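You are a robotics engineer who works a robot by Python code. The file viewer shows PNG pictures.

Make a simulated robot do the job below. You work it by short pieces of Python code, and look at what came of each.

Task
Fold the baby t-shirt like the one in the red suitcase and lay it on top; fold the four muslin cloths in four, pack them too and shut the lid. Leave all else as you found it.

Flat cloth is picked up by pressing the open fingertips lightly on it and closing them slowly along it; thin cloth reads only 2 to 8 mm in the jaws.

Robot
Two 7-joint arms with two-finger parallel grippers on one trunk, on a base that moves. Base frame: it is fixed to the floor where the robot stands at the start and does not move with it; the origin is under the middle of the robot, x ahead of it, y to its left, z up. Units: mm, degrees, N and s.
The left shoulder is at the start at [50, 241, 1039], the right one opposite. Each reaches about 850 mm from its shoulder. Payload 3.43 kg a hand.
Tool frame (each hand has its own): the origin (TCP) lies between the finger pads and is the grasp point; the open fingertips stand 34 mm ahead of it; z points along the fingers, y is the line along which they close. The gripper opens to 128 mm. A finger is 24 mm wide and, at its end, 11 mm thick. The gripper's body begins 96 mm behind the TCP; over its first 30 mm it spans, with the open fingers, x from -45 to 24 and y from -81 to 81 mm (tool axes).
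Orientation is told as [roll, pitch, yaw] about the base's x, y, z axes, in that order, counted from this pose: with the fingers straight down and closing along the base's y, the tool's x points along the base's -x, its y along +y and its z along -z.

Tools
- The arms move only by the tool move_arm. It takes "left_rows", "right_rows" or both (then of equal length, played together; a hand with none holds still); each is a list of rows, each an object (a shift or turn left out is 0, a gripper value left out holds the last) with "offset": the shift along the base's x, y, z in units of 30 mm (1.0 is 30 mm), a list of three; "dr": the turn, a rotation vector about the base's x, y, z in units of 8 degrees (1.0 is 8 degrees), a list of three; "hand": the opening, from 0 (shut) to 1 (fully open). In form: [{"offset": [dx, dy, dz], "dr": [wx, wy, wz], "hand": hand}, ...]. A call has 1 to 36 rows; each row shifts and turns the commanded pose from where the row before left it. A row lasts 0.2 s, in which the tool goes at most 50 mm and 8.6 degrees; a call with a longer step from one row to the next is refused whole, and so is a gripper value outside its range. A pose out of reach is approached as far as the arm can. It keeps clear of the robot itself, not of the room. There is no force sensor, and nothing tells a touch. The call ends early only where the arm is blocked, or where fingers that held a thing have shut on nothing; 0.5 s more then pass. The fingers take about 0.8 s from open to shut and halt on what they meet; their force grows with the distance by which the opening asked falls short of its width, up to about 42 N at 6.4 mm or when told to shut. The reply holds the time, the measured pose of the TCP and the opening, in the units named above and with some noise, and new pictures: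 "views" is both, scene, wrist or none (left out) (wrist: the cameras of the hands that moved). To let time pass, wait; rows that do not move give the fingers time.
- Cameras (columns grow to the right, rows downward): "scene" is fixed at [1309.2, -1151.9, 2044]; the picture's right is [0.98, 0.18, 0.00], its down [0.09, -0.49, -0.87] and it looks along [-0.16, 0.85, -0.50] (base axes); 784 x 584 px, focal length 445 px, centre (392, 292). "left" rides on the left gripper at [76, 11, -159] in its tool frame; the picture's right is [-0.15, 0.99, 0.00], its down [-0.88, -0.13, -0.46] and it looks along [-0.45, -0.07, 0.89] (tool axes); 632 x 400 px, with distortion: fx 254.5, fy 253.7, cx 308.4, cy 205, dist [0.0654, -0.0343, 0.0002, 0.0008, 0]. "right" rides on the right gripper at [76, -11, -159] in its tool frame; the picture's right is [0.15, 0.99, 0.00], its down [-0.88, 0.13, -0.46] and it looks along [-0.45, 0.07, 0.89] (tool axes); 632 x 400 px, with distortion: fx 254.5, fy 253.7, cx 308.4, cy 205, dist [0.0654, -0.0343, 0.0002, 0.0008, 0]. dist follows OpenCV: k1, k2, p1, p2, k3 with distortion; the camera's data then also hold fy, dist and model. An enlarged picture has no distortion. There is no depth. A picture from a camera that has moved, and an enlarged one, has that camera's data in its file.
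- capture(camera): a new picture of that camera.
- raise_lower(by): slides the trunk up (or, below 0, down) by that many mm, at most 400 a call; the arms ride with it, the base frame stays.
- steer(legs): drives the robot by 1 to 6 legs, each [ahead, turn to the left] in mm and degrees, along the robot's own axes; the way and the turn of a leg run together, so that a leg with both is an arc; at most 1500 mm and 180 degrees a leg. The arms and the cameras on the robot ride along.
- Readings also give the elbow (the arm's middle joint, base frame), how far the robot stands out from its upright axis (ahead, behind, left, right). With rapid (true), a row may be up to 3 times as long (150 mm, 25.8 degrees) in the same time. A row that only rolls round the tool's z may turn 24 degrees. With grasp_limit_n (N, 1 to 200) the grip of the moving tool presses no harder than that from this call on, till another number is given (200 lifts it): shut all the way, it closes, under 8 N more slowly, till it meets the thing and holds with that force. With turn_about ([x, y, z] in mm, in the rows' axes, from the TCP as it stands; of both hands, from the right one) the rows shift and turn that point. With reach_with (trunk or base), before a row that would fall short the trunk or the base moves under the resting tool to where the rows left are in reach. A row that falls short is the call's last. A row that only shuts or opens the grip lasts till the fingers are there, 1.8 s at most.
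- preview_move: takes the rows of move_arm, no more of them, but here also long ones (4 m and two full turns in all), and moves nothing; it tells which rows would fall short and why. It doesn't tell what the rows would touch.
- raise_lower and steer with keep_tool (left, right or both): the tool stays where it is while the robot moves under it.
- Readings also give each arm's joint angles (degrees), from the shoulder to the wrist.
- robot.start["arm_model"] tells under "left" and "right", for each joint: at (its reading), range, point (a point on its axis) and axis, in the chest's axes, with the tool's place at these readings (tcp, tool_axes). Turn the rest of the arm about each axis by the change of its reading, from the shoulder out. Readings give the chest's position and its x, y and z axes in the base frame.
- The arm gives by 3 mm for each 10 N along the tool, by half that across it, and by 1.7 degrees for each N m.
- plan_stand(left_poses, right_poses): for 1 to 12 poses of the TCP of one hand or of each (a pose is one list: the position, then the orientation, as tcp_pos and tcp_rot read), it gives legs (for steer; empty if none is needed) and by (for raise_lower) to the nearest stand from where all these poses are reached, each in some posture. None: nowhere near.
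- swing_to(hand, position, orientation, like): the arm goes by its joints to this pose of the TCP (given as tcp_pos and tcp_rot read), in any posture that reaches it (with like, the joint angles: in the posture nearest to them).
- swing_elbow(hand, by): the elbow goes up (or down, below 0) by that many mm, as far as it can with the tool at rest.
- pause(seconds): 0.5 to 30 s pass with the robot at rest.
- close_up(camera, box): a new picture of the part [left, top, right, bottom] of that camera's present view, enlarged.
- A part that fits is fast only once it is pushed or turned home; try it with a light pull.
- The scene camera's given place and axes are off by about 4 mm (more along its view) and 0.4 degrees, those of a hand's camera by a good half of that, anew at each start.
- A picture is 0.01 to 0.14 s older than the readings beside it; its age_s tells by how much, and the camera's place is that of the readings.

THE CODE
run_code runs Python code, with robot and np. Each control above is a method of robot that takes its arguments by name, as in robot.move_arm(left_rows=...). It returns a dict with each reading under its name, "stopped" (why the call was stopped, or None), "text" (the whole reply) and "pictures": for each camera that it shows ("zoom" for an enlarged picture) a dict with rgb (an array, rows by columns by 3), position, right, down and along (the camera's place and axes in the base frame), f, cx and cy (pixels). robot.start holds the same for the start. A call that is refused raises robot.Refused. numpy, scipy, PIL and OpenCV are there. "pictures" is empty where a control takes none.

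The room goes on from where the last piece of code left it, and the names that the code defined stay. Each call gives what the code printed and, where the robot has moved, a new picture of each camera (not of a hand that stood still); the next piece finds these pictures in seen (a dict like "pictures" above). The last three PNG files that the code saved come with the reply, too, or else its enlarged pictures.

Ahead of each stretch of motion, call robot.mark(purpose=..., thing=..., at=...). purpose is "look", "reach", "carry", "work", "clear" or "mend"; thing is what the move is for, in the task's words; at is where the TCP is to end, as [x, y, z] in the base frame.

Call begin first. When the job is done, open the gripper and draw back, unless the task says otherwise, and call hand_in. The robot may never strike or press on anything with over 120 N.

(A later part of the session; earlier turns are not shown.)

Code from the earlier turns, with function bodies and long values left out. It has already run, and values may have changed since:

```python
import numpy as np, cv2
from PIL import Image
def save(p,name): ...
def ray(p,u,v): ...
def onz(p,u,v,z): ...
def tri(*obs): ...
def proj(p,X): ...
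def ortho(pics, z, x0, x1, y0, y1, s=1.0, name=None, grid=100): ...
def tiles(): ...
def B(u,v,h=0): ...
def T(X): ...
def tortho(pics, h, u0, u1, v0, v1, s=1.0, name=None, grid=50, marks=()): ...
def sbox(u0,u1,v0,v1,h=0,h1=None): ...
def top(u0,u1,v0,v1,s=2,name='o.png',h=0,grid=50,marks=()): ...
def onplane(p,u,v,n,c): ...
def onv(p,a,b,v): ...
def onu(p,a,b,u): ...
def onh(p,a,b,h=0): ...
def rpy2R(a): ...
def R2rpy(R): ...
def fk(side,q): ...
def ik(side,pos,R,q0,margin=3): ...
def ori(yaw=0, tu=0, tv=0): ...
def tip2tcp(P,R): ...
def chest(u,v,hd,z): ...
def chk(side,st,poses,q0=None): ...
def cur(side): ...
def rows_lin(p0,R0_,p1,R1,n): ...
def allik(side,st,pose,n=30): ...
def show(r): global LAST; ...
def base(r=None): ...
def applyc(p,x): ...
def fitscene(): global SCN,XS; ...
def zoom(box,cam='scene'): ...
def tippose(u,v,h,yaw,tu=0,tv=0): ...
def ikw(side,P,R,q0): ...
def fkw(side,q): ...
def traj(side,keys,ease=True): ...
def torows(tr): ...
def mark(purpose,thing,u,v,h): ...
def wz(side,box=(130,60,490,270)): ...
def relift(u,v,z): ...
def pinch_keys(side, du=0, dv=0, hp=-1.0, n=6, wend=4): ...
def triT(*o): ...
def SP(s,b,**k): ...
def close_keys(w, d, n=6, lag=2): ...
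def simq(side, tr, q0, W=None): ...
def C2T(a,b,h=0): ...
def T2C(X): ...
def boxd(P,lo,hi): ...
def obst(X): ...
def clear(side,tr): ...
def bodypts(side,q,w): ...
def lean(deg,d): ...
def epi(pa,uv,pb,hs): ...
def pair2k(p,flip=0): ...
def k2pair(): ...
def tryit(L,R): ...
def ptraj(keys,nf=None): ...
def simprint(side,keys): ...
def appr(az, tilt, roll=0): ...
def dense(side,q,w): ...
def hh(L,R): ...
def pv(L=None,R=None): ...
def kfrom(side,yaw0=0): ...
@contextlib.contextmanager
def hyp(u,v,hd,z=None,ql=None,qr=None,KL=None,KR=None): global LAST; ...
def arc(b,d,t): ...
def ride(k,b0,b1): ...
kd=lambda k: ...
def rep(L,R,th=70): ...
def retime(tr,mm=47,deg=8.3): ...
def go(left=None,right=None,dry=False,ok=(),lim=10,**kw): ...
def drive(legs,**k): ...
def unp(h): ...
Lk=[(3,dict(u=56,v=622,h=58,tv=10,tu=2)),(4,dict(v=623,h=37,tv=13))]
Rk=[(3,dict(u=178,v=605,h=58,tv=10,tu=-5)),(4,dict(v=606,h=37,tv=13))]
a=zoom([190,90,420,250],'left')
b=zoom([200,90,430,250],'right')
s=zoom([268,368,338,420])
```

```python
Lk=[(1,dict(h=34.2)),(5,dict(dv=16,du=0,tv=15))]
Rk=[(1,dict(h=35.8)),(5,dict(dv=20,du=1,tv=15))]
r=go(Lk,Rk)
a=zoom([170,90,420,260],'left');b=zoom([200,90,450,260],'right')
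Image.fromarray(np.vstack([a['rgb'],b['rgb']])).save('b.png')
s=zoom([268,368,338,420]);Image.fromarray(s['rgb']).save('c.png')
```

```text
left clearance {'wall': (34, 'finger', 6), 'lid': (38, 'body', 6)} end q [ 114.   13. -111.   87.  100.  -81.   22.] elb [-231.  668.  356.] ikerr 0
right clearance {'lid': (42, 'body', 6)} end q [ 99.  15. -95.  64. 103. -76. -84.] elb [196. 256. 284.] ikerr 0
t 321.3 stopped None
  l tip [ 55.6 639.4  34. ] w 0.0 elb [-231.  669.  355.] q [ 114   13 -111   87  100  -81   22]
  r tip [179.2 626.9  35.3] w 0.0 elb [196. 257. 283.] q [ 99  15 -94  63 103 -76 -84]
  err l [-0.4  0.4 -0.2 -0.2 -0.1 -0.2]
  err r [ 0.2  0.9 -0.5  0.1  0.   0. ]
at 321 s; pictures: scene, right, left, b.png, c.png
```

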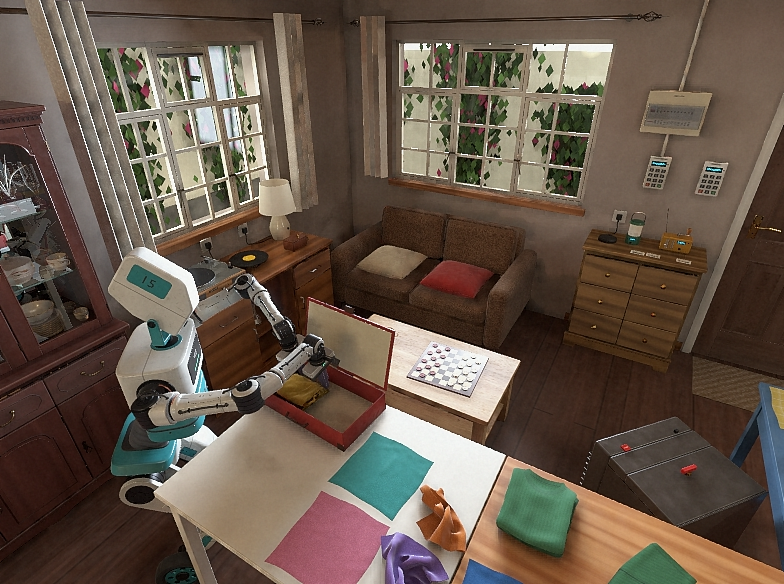

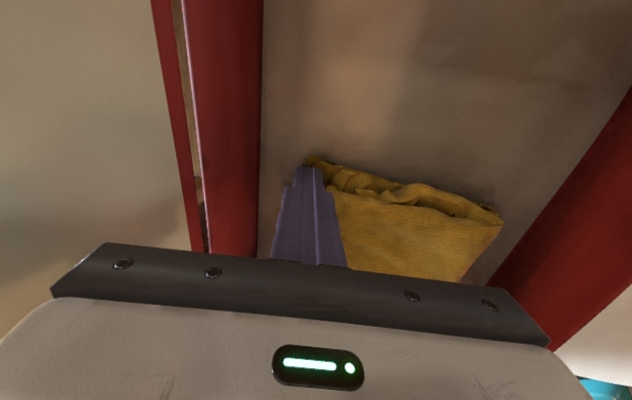

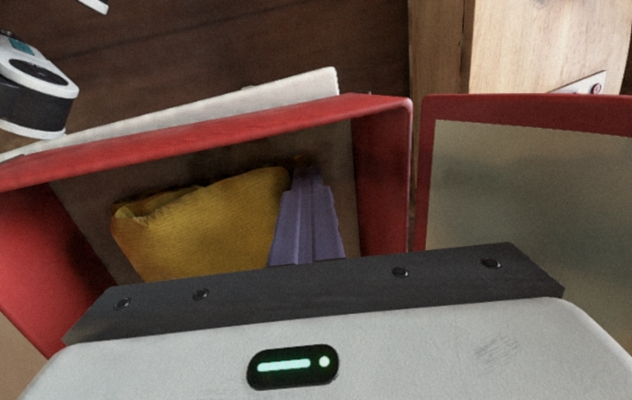

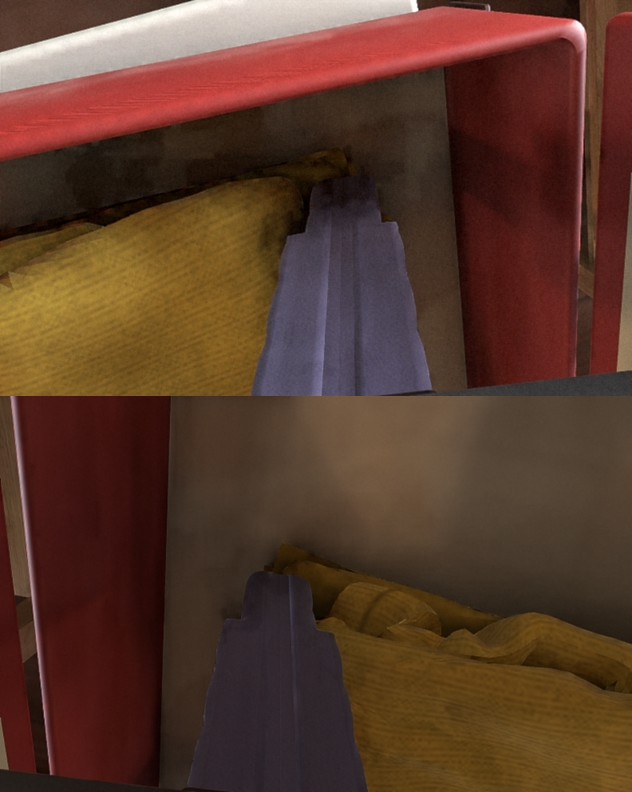

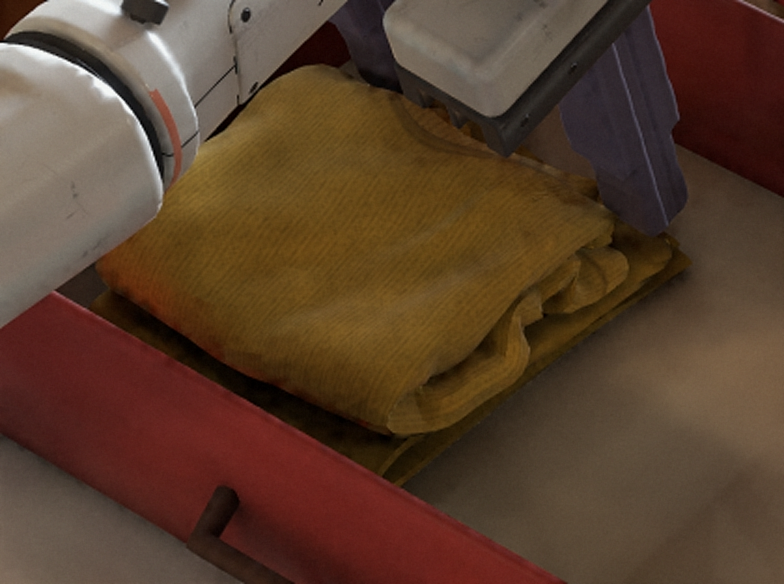

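```python
a=zoom([200,120,350,230],'left');b=zoom([290,130,440,240],'right')
Image.fromarray(a['rgb']).save('a.png');Image.fromarray(b['rgb']).save('b.png')
s=zoom([295,378,335,408]);Image.fromarray(s['rgb']).save('c.png')
```

```text
at 321 s; pictures: a.png, b.png, c.png
```

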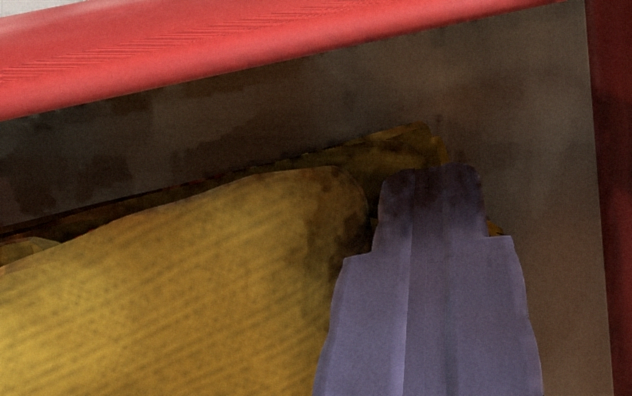

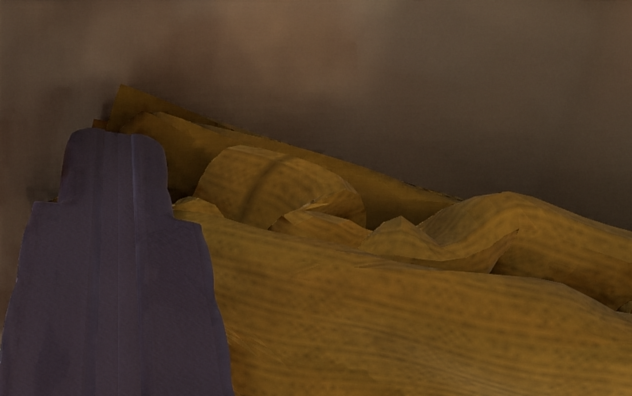

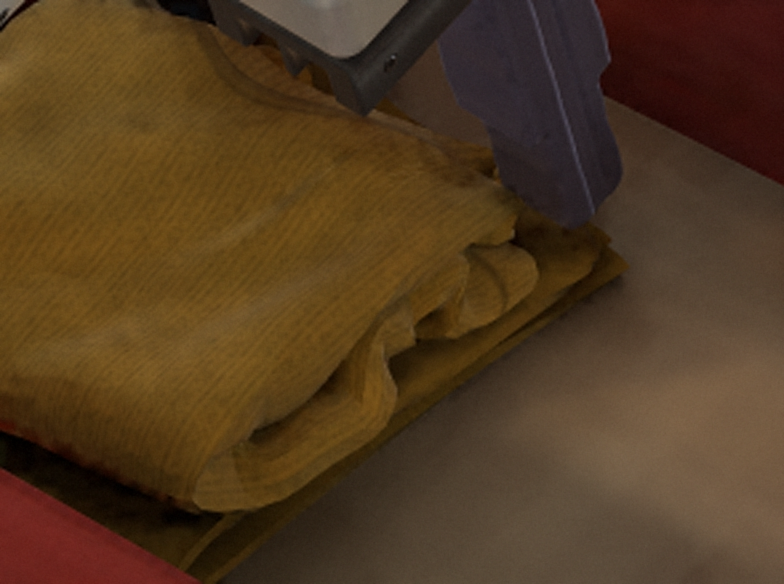

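```python
Lk=[(3,dict(h=60,dv=-2,tv=14)),(5,dict(u=44,v=612,h=84,w=44,tv=4,tu=2))]
Rk=[(3,dict(h=60,dv=-2,tv=14)),(5,dict(u=192,v=598,h=80,w=44,tv=4,tu=-3))]
go(Lk,Rk,dry=True)
r=go(Lk,Rk)
a=zoom([190,100,400,240],'left');b=zoom([230,100,440,240],'right')
Image.fromarray(a['rgb']).save('a.png');Image.fromarray(b['rgb']).save('b.png')
s=zoom([268,364,338,416]);Image.fromarray(s['rgb']).save('c.png')
```

```text
left clearance {'wall': (24, 'finger', 8), 'lid': (38, 'body', 0)} end q [ 116.   17. -104.   85.  110.  -86.   16.] elb [-253.  679.  365.] ikerr 0
right clearance {'lid': (42, 'body', 0)} end q [104.   8. -96.  50. 106. -92. -89.] elb [169. 283. 312.] ikerr 0
left rows 8 max step 10 mm 2.7 deg
right rows 8 max step 10 mm 2.7 deg
PREVIEW: every row is in reach
left clearance {'wall': (24, 'finger', 8), 'lid': (38, 'body', 0)} end q [ 116.   17. -104.   85.  110.  -86.   16.] elb [-253.  679.  365.] ikerr 0
right clearance {'lid': (42, 'body', 0)} end q [104.   8. -96.  50. 106. -92. -89.] elb [169. 283. 312.] ikerr 0
t 323.4 stopped None
  l tip [ 43.6 611.6  84.2] w 44.1 elb [-255.  679.  366.] q [ 116   17 -105   86  110  -85   16]
  r tip [191.9 598.7  79.2] w 44.4 elb [169. 284. 310.] q [104   8 -95  50 105 -93 -89]
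  err l [-0.4 -0.4  0.2 -0.   0.1 -0. ]
  err r [-0.1  0.7 -0.8 -0.  -0.  -0.1]
at 323 s; pictures: scene, right, left, a.png, b.png, c.png
```

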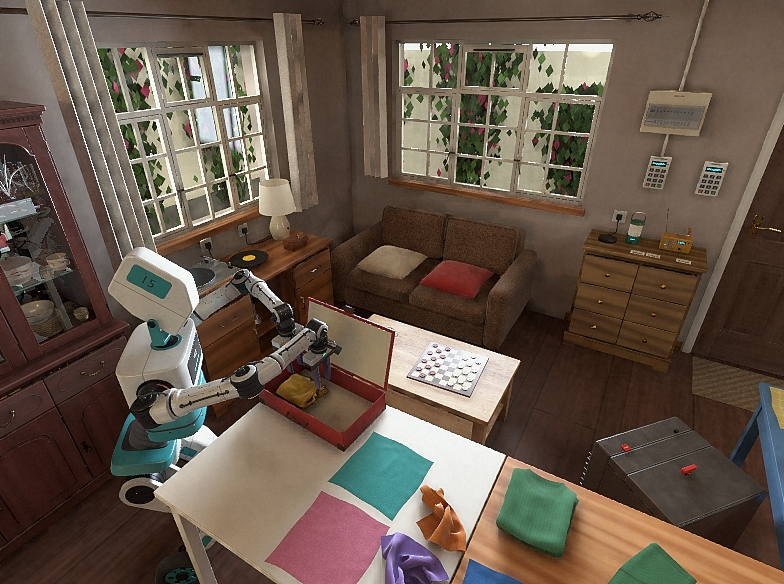

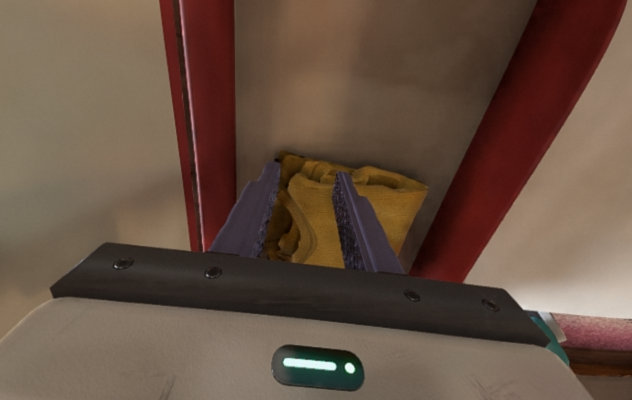

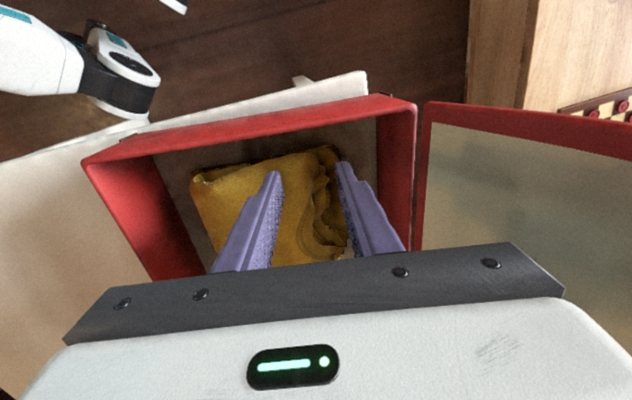

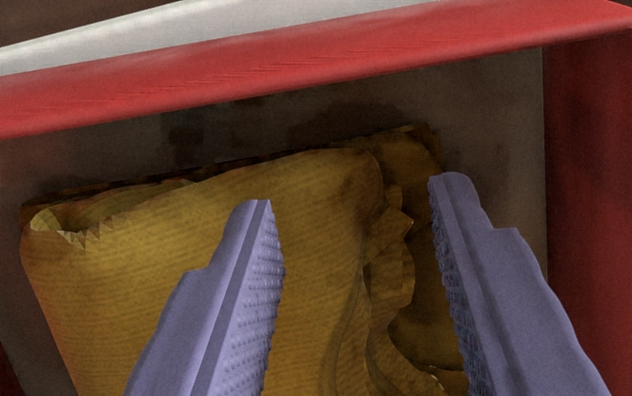

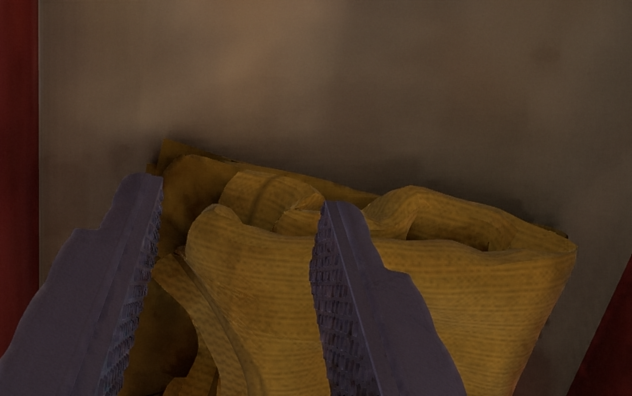

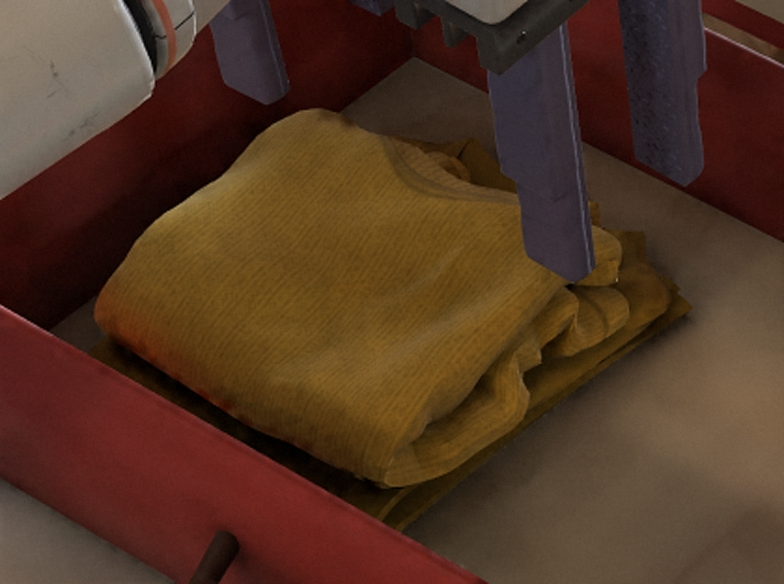

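```python
def gam(x,g=0.55): return (255*(x/255.)**g).astype(np.uint8)
a=zoom([280,130,380,260],'left');b=zoom([250,130,350,270],'right')
ia=Image.fromarray(gam(a['rgb']));ib=Image.fromarray(gam(b['rgb']));print(ia.size,ib.size)
ia.resize((ia.width*2,ia.height*2),Image.BICUBIC).save('a.png');ib.resize((ib.width*2,ib.height*2),Image.BICUBIC).save('b.png')
a1=zoom([180,110,400,280],'left');b1=zoom([240,110,460,280],'right')
o=np.hstack([tortho(a1,45,10,210,460,680,2.5,'o.png',grid=20),tortho(b1,45,10,210,460,680,2.5,'o.png',grid=20)])
Image.fromarray(gam(o)).save('c.png')
```

```text
(632, 396) (632, 396)
at 323 s; pictures: b.png, o.png, c.png
```

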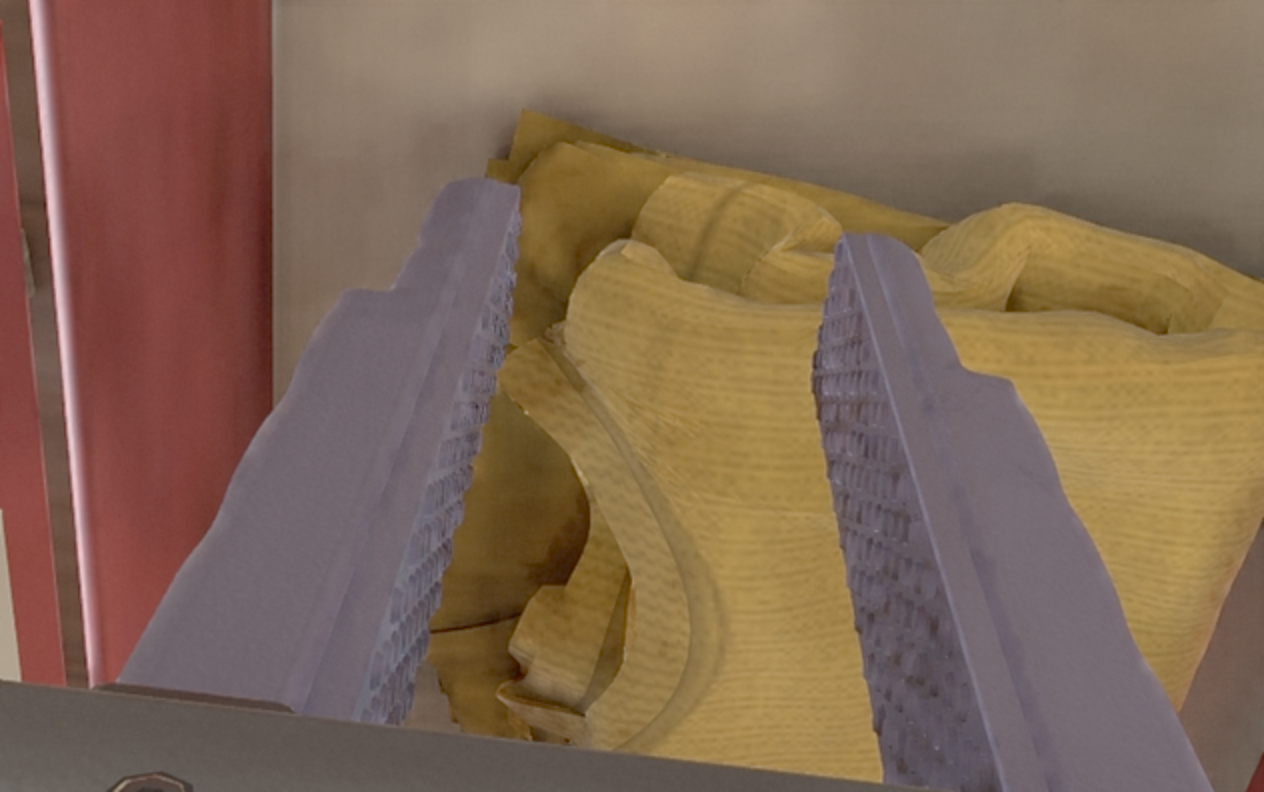

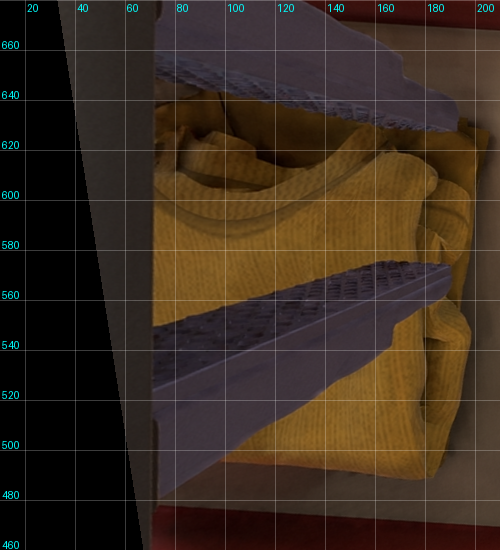

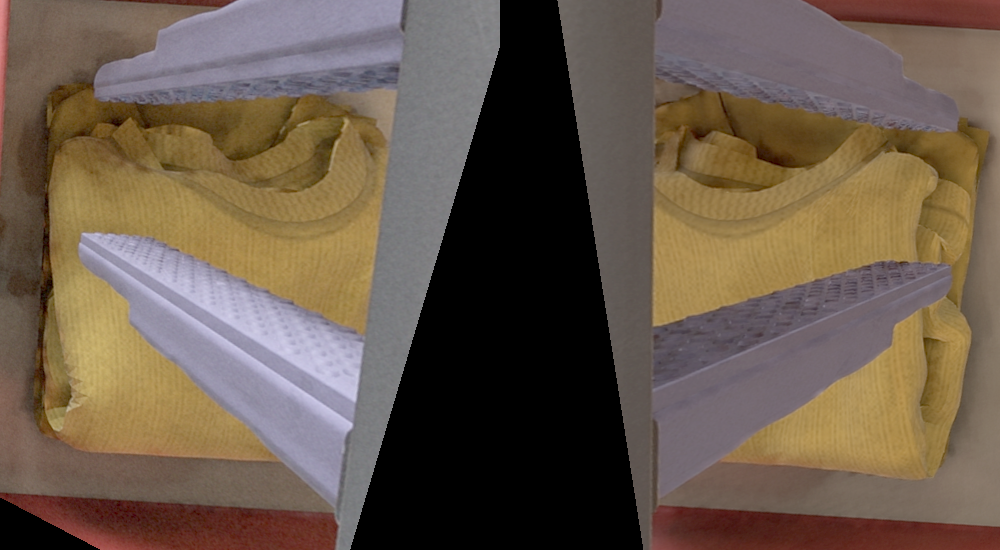

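```python
s=zoom([298,378,330,402]);Image.fromarray(gam(s['rgb'],.7)).save('c.png')
b=zoom([262,140,372,210],'right');Image.fromarray(gam(b['rgb'],.7)).save('b.png')
def epi(p,x,y,hs=(25,35,45,55,65)): return [T(onh_(p,x,y,h)) for h in hs]
```

```text
(p, a, b, h=0)
at 323 s; pictures: c.png, b.png
```

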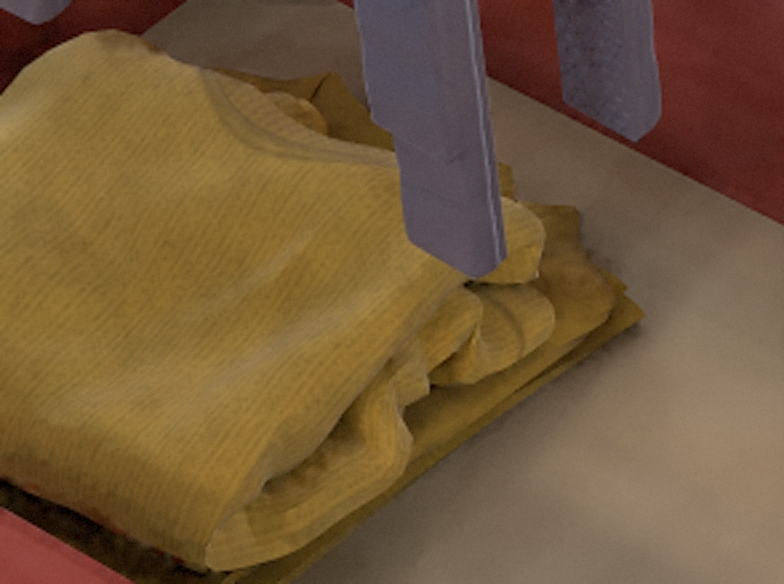

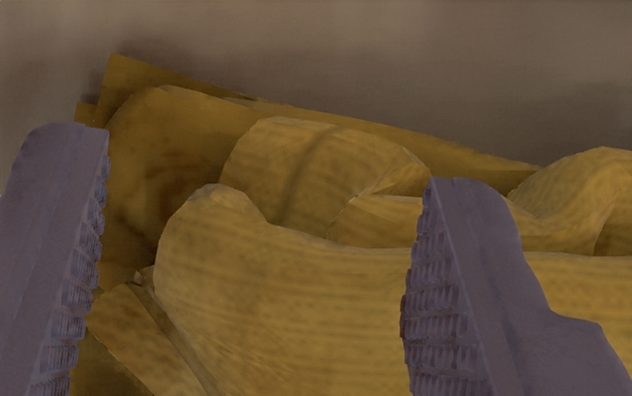

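```python
print('hem corner',triT((s,553,322),(b,268,118)))
print('stitch outer',triT((s,523,350),(b,343,127)))
print('shoulder corner',triT((s,535,280),(b,213,185)))
print('kink',triT((s,478,330),(b,355,196)))
print('model hem corner',triT((s,644,316),(b,113,53)))
print('model shoulder',triT((s,612,298),(b,165,86)))
print('wave',triT((s,411,440),(b,600,148)))
```

```text
hem corner (array([192.8, 601.8,  33.1]), [0.5, 0.5])
stitch outer (array([193.3, 589. ,  34.5]), [0.2, 0.2])
shoulder corner (array([180. , 610.5,  34.1]), [0.3, 0.3])
kink (array([182.5, 585.6,  38.5]), [0.3, 0.3])
model hem corner (array([194.9, 632.2,  12.4]), [0.2, 0.2])
model shoulder (array([195.1, 620.6,  27.5]), [0.0, 0.0])
wave (array([195.4, 546.1,  40.3]), [1.1, 1.1])
at 323 s; pictures: none, as the robot has not moved
```

```python
Rk=[(4,dict(u=193,v=595,h=48,w=26,tv=-3,tu=-2)),(3,dict(h=30.3)),(1,dict(dh=0))]+close_keys(26,[0,-6],n=4,lag=1)
go(None,Rk,dry=True);hh([(1,dict(du=0))],Rk)
```

```text
right clearance {'lid': (25, 'body', 7)} end q [ 99.   3. -98.  44. 104. -95. -91.] elb [154. 307. 288.] ikerr 0
right rows 14 max step 10 mm 2.4 deg
PREVIEW: every row is in reach
gap [70 70 70 69 69 69 69 70 70 70 70 70 70 70 70]
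at 323 s; pictures: scene
```

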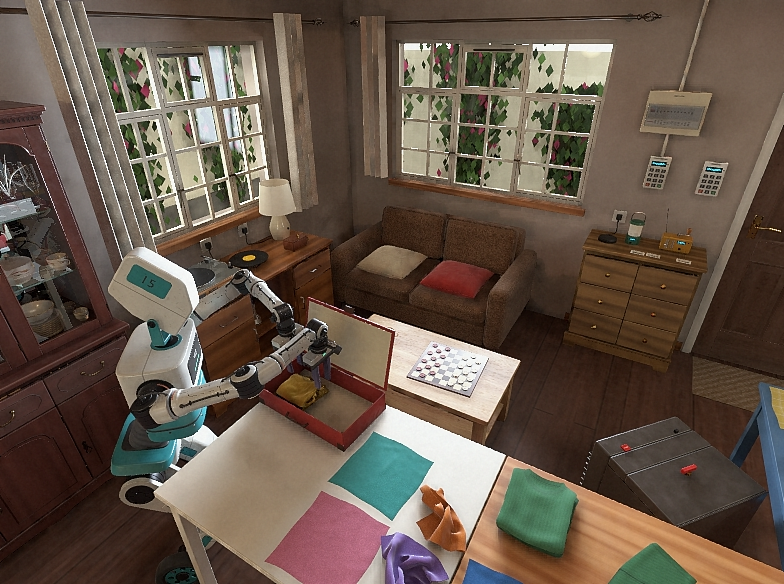

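```python
mark('mend','baby t-shirt',193,589,30)
r=go(None,Rk)
s=zoom([298,378,330,402]);Image.fromarray(gam(s['rgb'],.7)).save('c.png')
b=zoom([245,130,405,230],'right');Image.fromarray(gam(b['rgb'],.7)).save('b.png')
```

```text
right clearance {'lid': (25, 'body', 7)} end q [ 99.   3. -98.  44. 104. -95. -91.] elb [154. 307. 288.] ikerr 0
t 326.7 stopped None
  l tip [ 43.7 612.   84.1] w 44.1 elb [-254.  678.  368.] q [ 116   17 -105   86  111  -85   16]
  r tip [193.4 589.7  30.4] w 2.0 elb [153. 307. 290.] q [ 100    3 -100   43  105  -94  -92]
  err r [ 0.4  0.7 -0.5 -0.  -0.2  0.1]
at 327 s; pictures: scene, right, c.png, b.png
```

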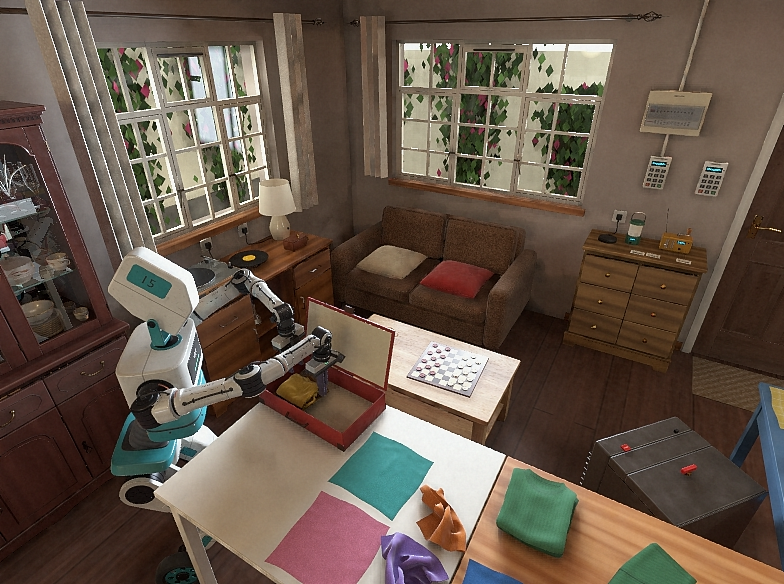

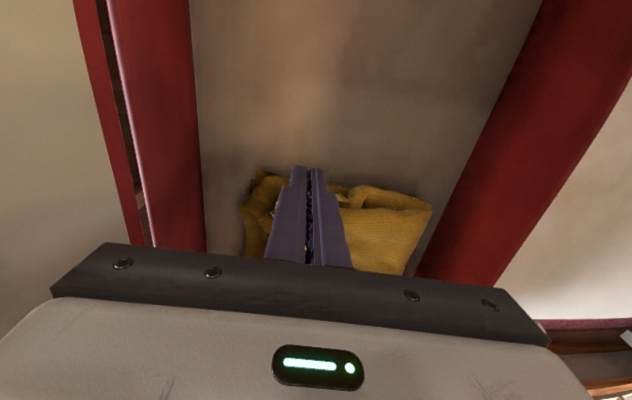

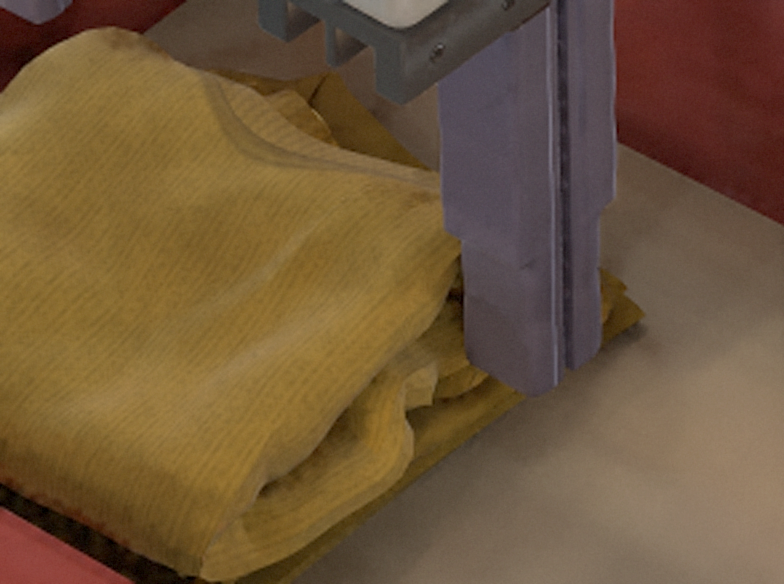

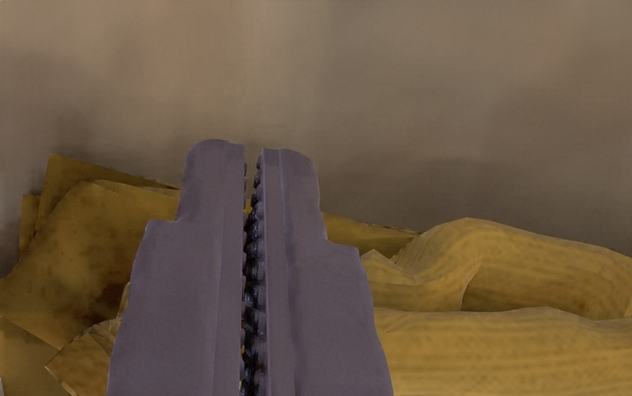

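```python
Rk=[(2,dict(h=37,dv=4,tv=0)),(6,dict(v=630,u=197,h=39,tv=10))]
r=go(None,Rk)
s=zoom([272,364,342,416]);Image.fromarray(gam(s['rgb'],.7)).save('c.png')
b=zoom([245,120,475,270],'right');a=zoom([180,110,410,260],'left');Image.fromarray(gam(np.vstack([a['rgb'],b['rgb']]),.7)).save('b.png')
```

```text
right clearance {'wall': (44, 'finger', 8), 'lid': (26, 'body', 8)} end q [100.   8. -97.  52. 104. -82. -89.] elb [174. 285. 291.] ikerr 0
t 328.6 stopped None
  l tip [ 43.7 612.   84.1] w 44.1 elb [-254.  678.  368.] q [ 116   17 -105   86  111  -85   16]
  r tip [197.3 630.6  38.5] w 2.0 elb [174. 286. 289.] q [100   8 -96  52 103 -82 -89]
  err r [ 0.3  0.6 -0.5  0.3 -0.1 -0.1]
at 329 s; pictures: scene, right, c.png, b.png
```

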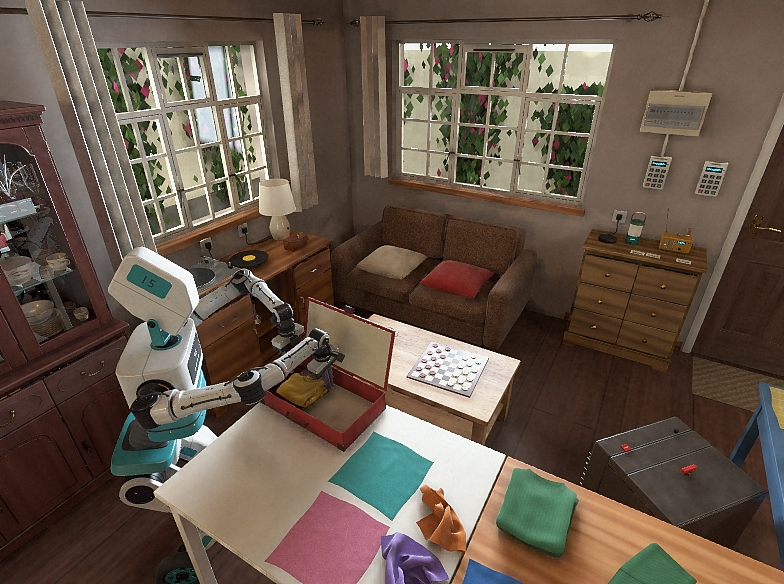

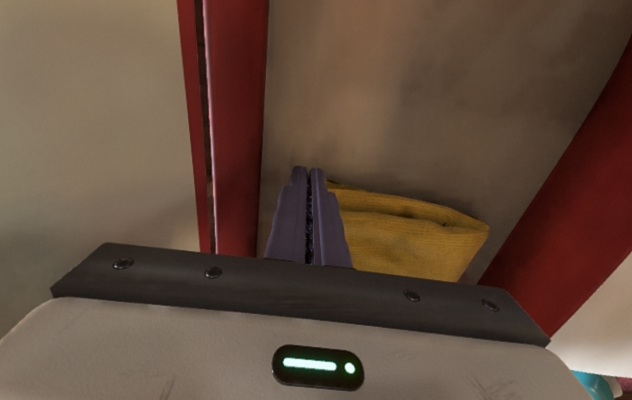

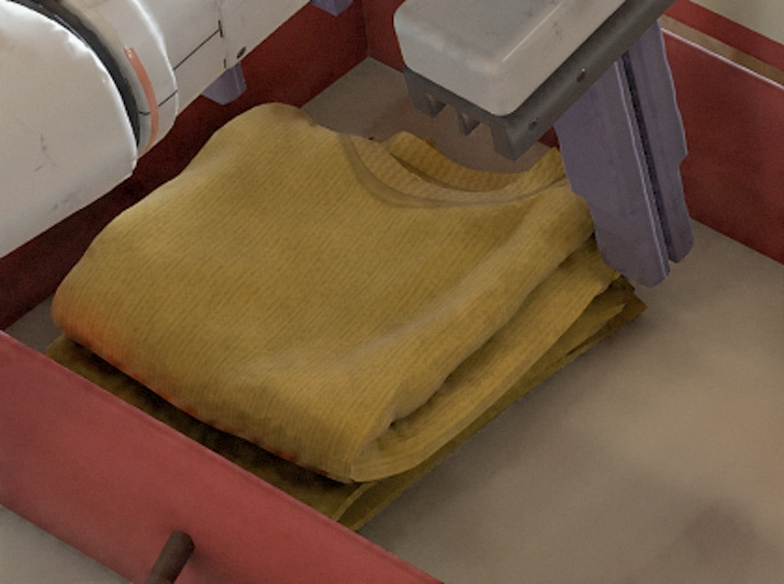

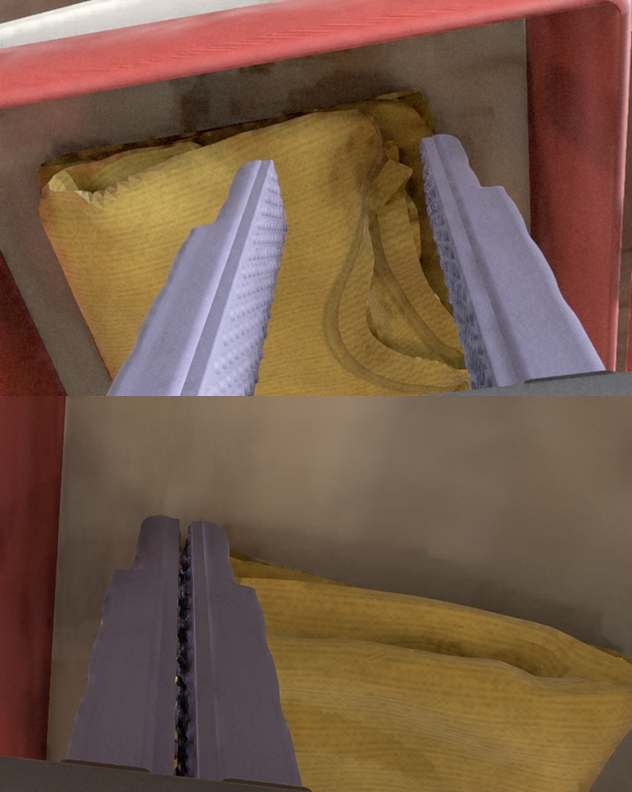

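```python
a=zoom([280,135,360,235],'left');ia=Image.fromarray(gam(a['rgb'],.5));ia.resize((ia.width*2,ia.height*2),Image.BICUBIC).save('b.png')
tortho(a,33,20,140,570,670,8,'a.png',grid=10);Image.fromarray(gam(np.array(Image.open('a.png')),.5)).save('a.png')
s=zoom([283,366,315,390]);Image.fromarray(gam(s['rgb'],.7)).save('c.png')
print(T(a['position']))
```

```text
[-39.2 615.2 275. ]
at 329 s; pictures: b.png, a.png, c.png
```

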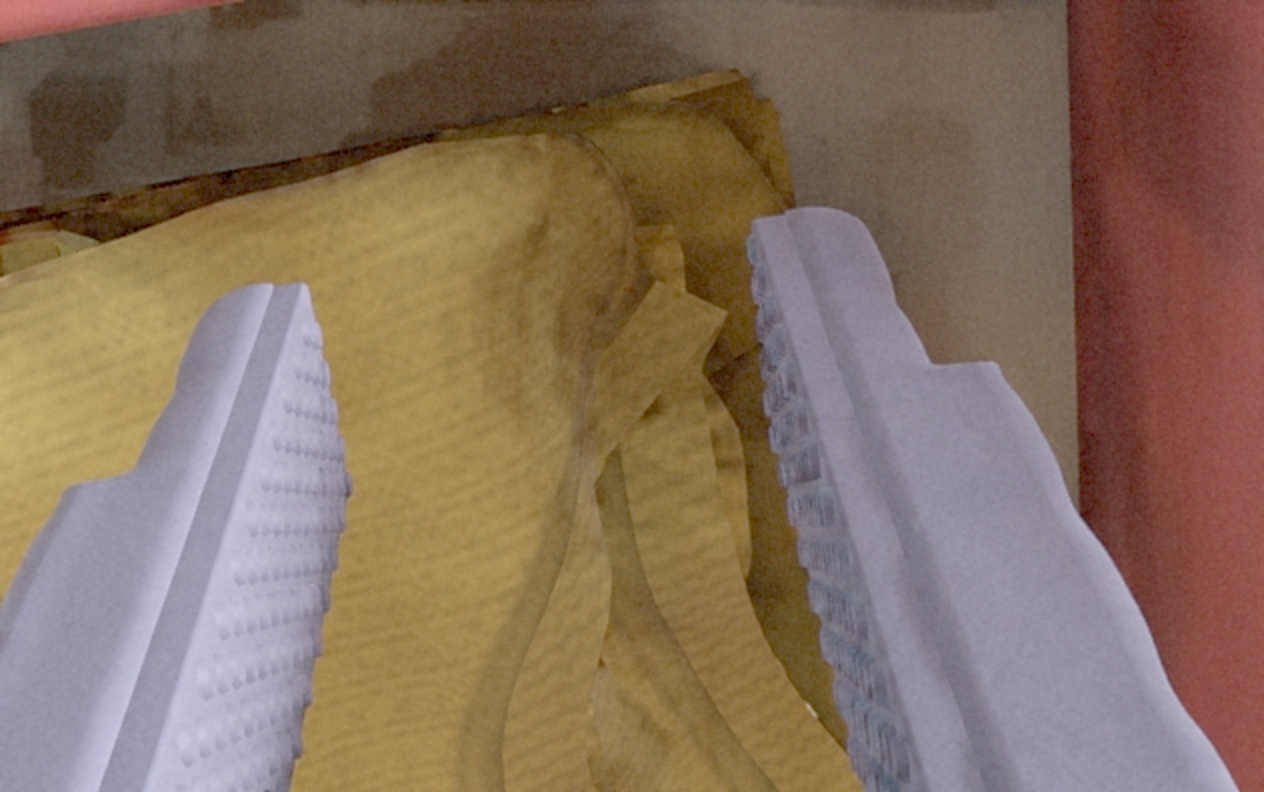

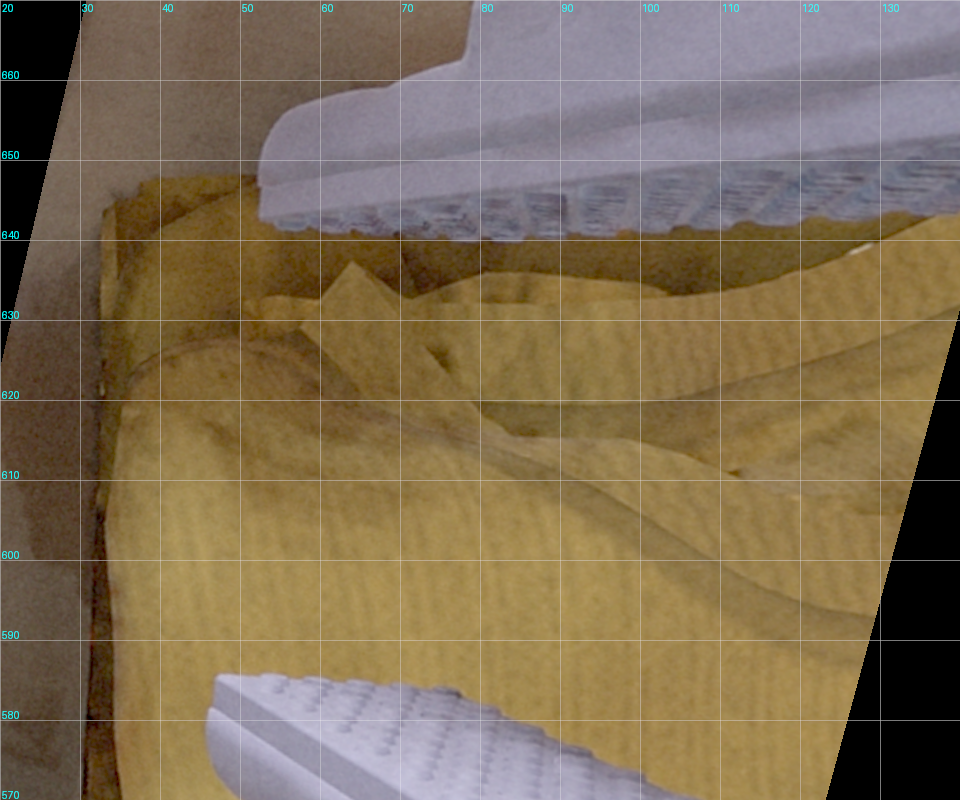

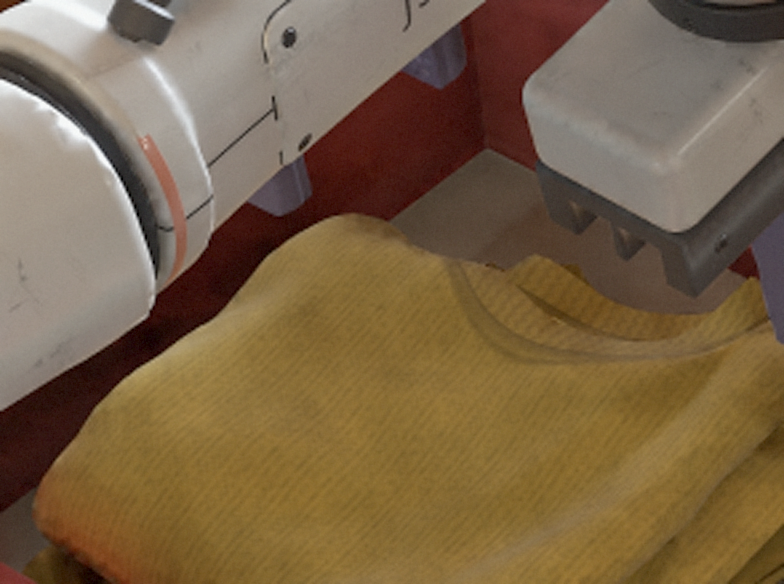

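```python
def onu(p,x,y,u):
    A=onh(p,x,y,0);Bq=onh(p,x,y,100);t=(u-A[0])/(Bq[0]-A[0]);return A+t*(Bq-A)
for x,y in [(33,515),(70,445),(130,375),(210,320),(270,255),(310,225),(350,215),(385,222),(410,240)]:
    print(onu(s,x,y,38).round(),onu(s,x,y,45).round())
print(triT((s,465,262),(a,295,205)))
```

```text
[ 38. 501.  40.] [ 45. 495.  48.]
[ 38. 515.  51.] [ 45. 509.  59.]
[ 38. 538.  57.] [ 45. 531.  65.]
[ 38. 566.  53.] [ 45. 559.  61.]
[ 38. 588.  58.] [ 45. 582.  66.]
[ 38. 603.  57.] [ 45. 597.  65.]
[ 38. 617.  50.] [ 45. 610.  58.]
[ 38. 629.  39.] [ 45. 622.  47.]
[ 38. 637.  28.] [ 45. 630.  36.]
(array([ 69.7, 619.6,  44.7]), [3.1, 3.1])
at 329 s; pictures: none, as the robot has not moved
```

```python
Lk=[(12,dict(u=52,v=634,h=76,yaw=84,tu=8,tv=3,w=23)),(4,dict(u=58,v=638,h=42,yaw=86,tu=9,tv=2)),(2,dict(h=31.5)),(1,dict(dh=0))]+close_keys(23,[6,0],n=4,lag=1)
go(Lk,None,dry=True);hh(Lk,[(1,dict(du=0))])
```

```text
left clearance {'wall': (10, 'finger', 7), 'lid': (39, 'body', 26)} end q [ 117.   19. -117.   88.  112.  -67.  102.] elb [-266.  685.  367.] ikerr 0
left rows 26 max step 11 mm 8.2 deg
PREVIEW: every row is in reach
gap [74 72 71 69 69 58 48 43 41 41 43 44 46 45 44 42 42 41 40 40 40 39 37 36
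 34 34]
at 329 s; pictures: scene
```

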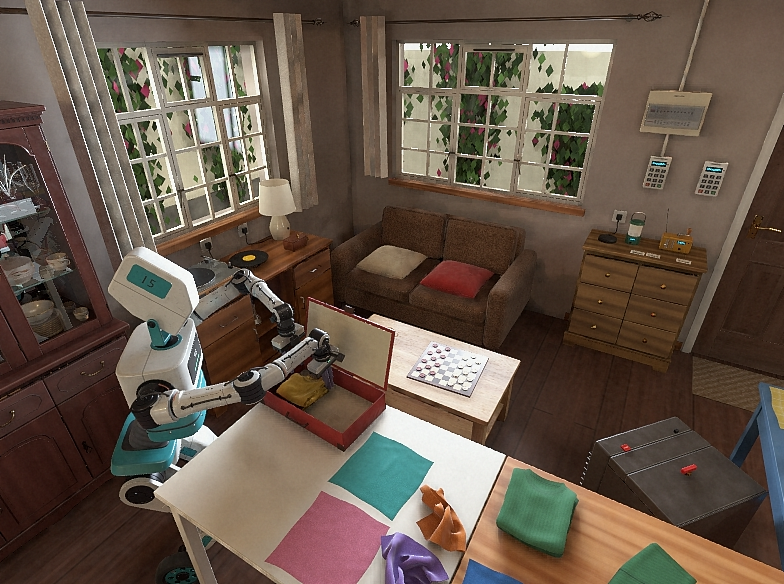

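```python
Lk=[(4,dict(u=56,v=620,h=84,yaw=20,tu=4,w=23)),(9,dict(u=58,v=637,h=70,yaw=85,tu=8,tv=2)),(3,dict(u=58,v=638,h=46,yaw=86,tu=9,tv=2))]
mark('mend','baby t-shirt',64,638,32)
r=go(Lk)
a=zoom([250,120,380,220],'left');ia=Image.fromarray(gam(a['rgb'],.5));ia.resize((ia.width*2,ia.height*2),Image.BICUBIC).save('b.png')
s=zoom([283,366,315,390]);Image.fromarray(gam(s['rgb'],.7)).save('c.png')
```

```text
left clearance {'wall': (13, 'finger', 17), 'lid': (36, 'body', 5)} end q [ 118.   20. -116.   89.  113.  -68.  102.] elb [-273.  685.  373.] ikerr 0
t 332.4 stopped None
  l tip [ 57.2 638.5  45.5] w 24.1 elb [-273.  686.  373.] q [ 118   20 -116   89  113  -69  102]
  r tip [197.3 630.4  38.4] w 2.0 elb [174. 286. 289.] q [100   8 -96  52 103 -82 -89]
  err l [-0.8  0.5 -0.5 -0.1 -0.2 -0. ]
at 332 s; pictures: scene, left, b.png, c.png
```

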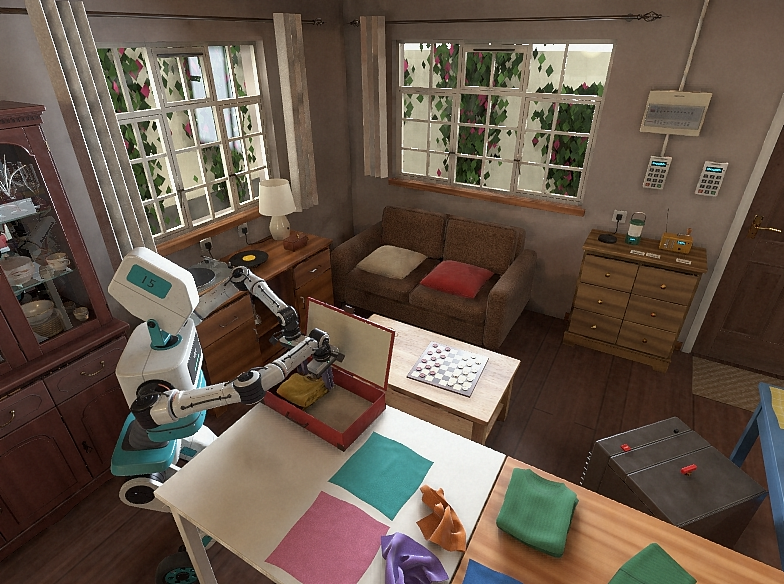

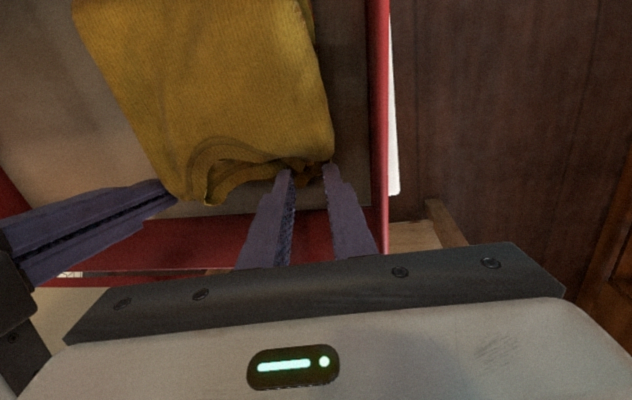

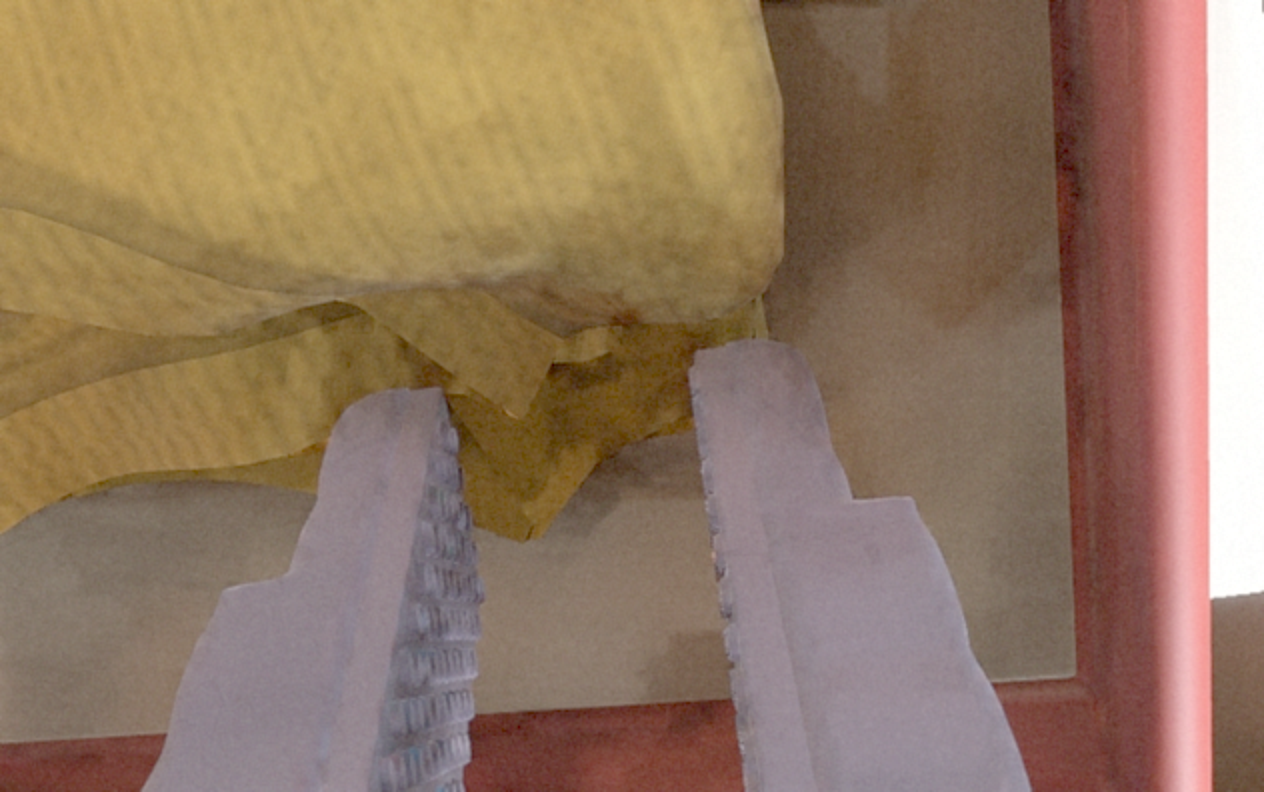

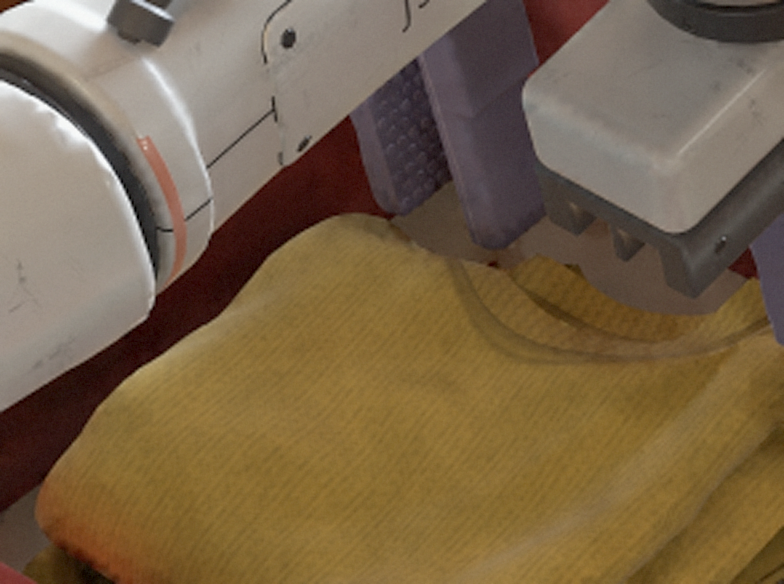

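```python
print(onh(a,304,177,33),onh(a,304,177,29),onh(a,259,208,33),onh(a,259,208,38))
Lk=[(3,dict(u=58,v=636,h=31.5)),(1,dict(dh=0))]+close_keys(23,[5,0],n=4,lag=1)
r=go(Lk,lim=8)
a=zoom([250,120,380,220],'left');ia=Image.fromarray(gam(a['rgb'],.5));ia.save('b.png')
```

```text
[ 53.5 630.4  33. ] [ 54.4 631.9  29. ] [ 64.7 635.8  33. ] [ 63.3 633.8  38. ]
left clearance {'wall': (11, 'finger', 2), 'lid': (41, 'body', 10)} end q [ 117.   19. -117.   88.  112.  -67.  103.] elb [-266.  685.  367.] ikerr 0
t 335.0 stopped None
  l tip [ 62.2 636.7  32.3] w 2.0 elb [-267.  686.  366.] q [ 117   20 -116   88  112  -68  102]
  r tip [197.2 630.6  38.4] w 2.0 elb [174. 286. 289.] q [100   8 -96  52 103 -82 -89]
  err l [-0.8  0.7  0.2 -0.1 -0.1 -0. ]
at 335 s; pictures: scene, left, b.png
```

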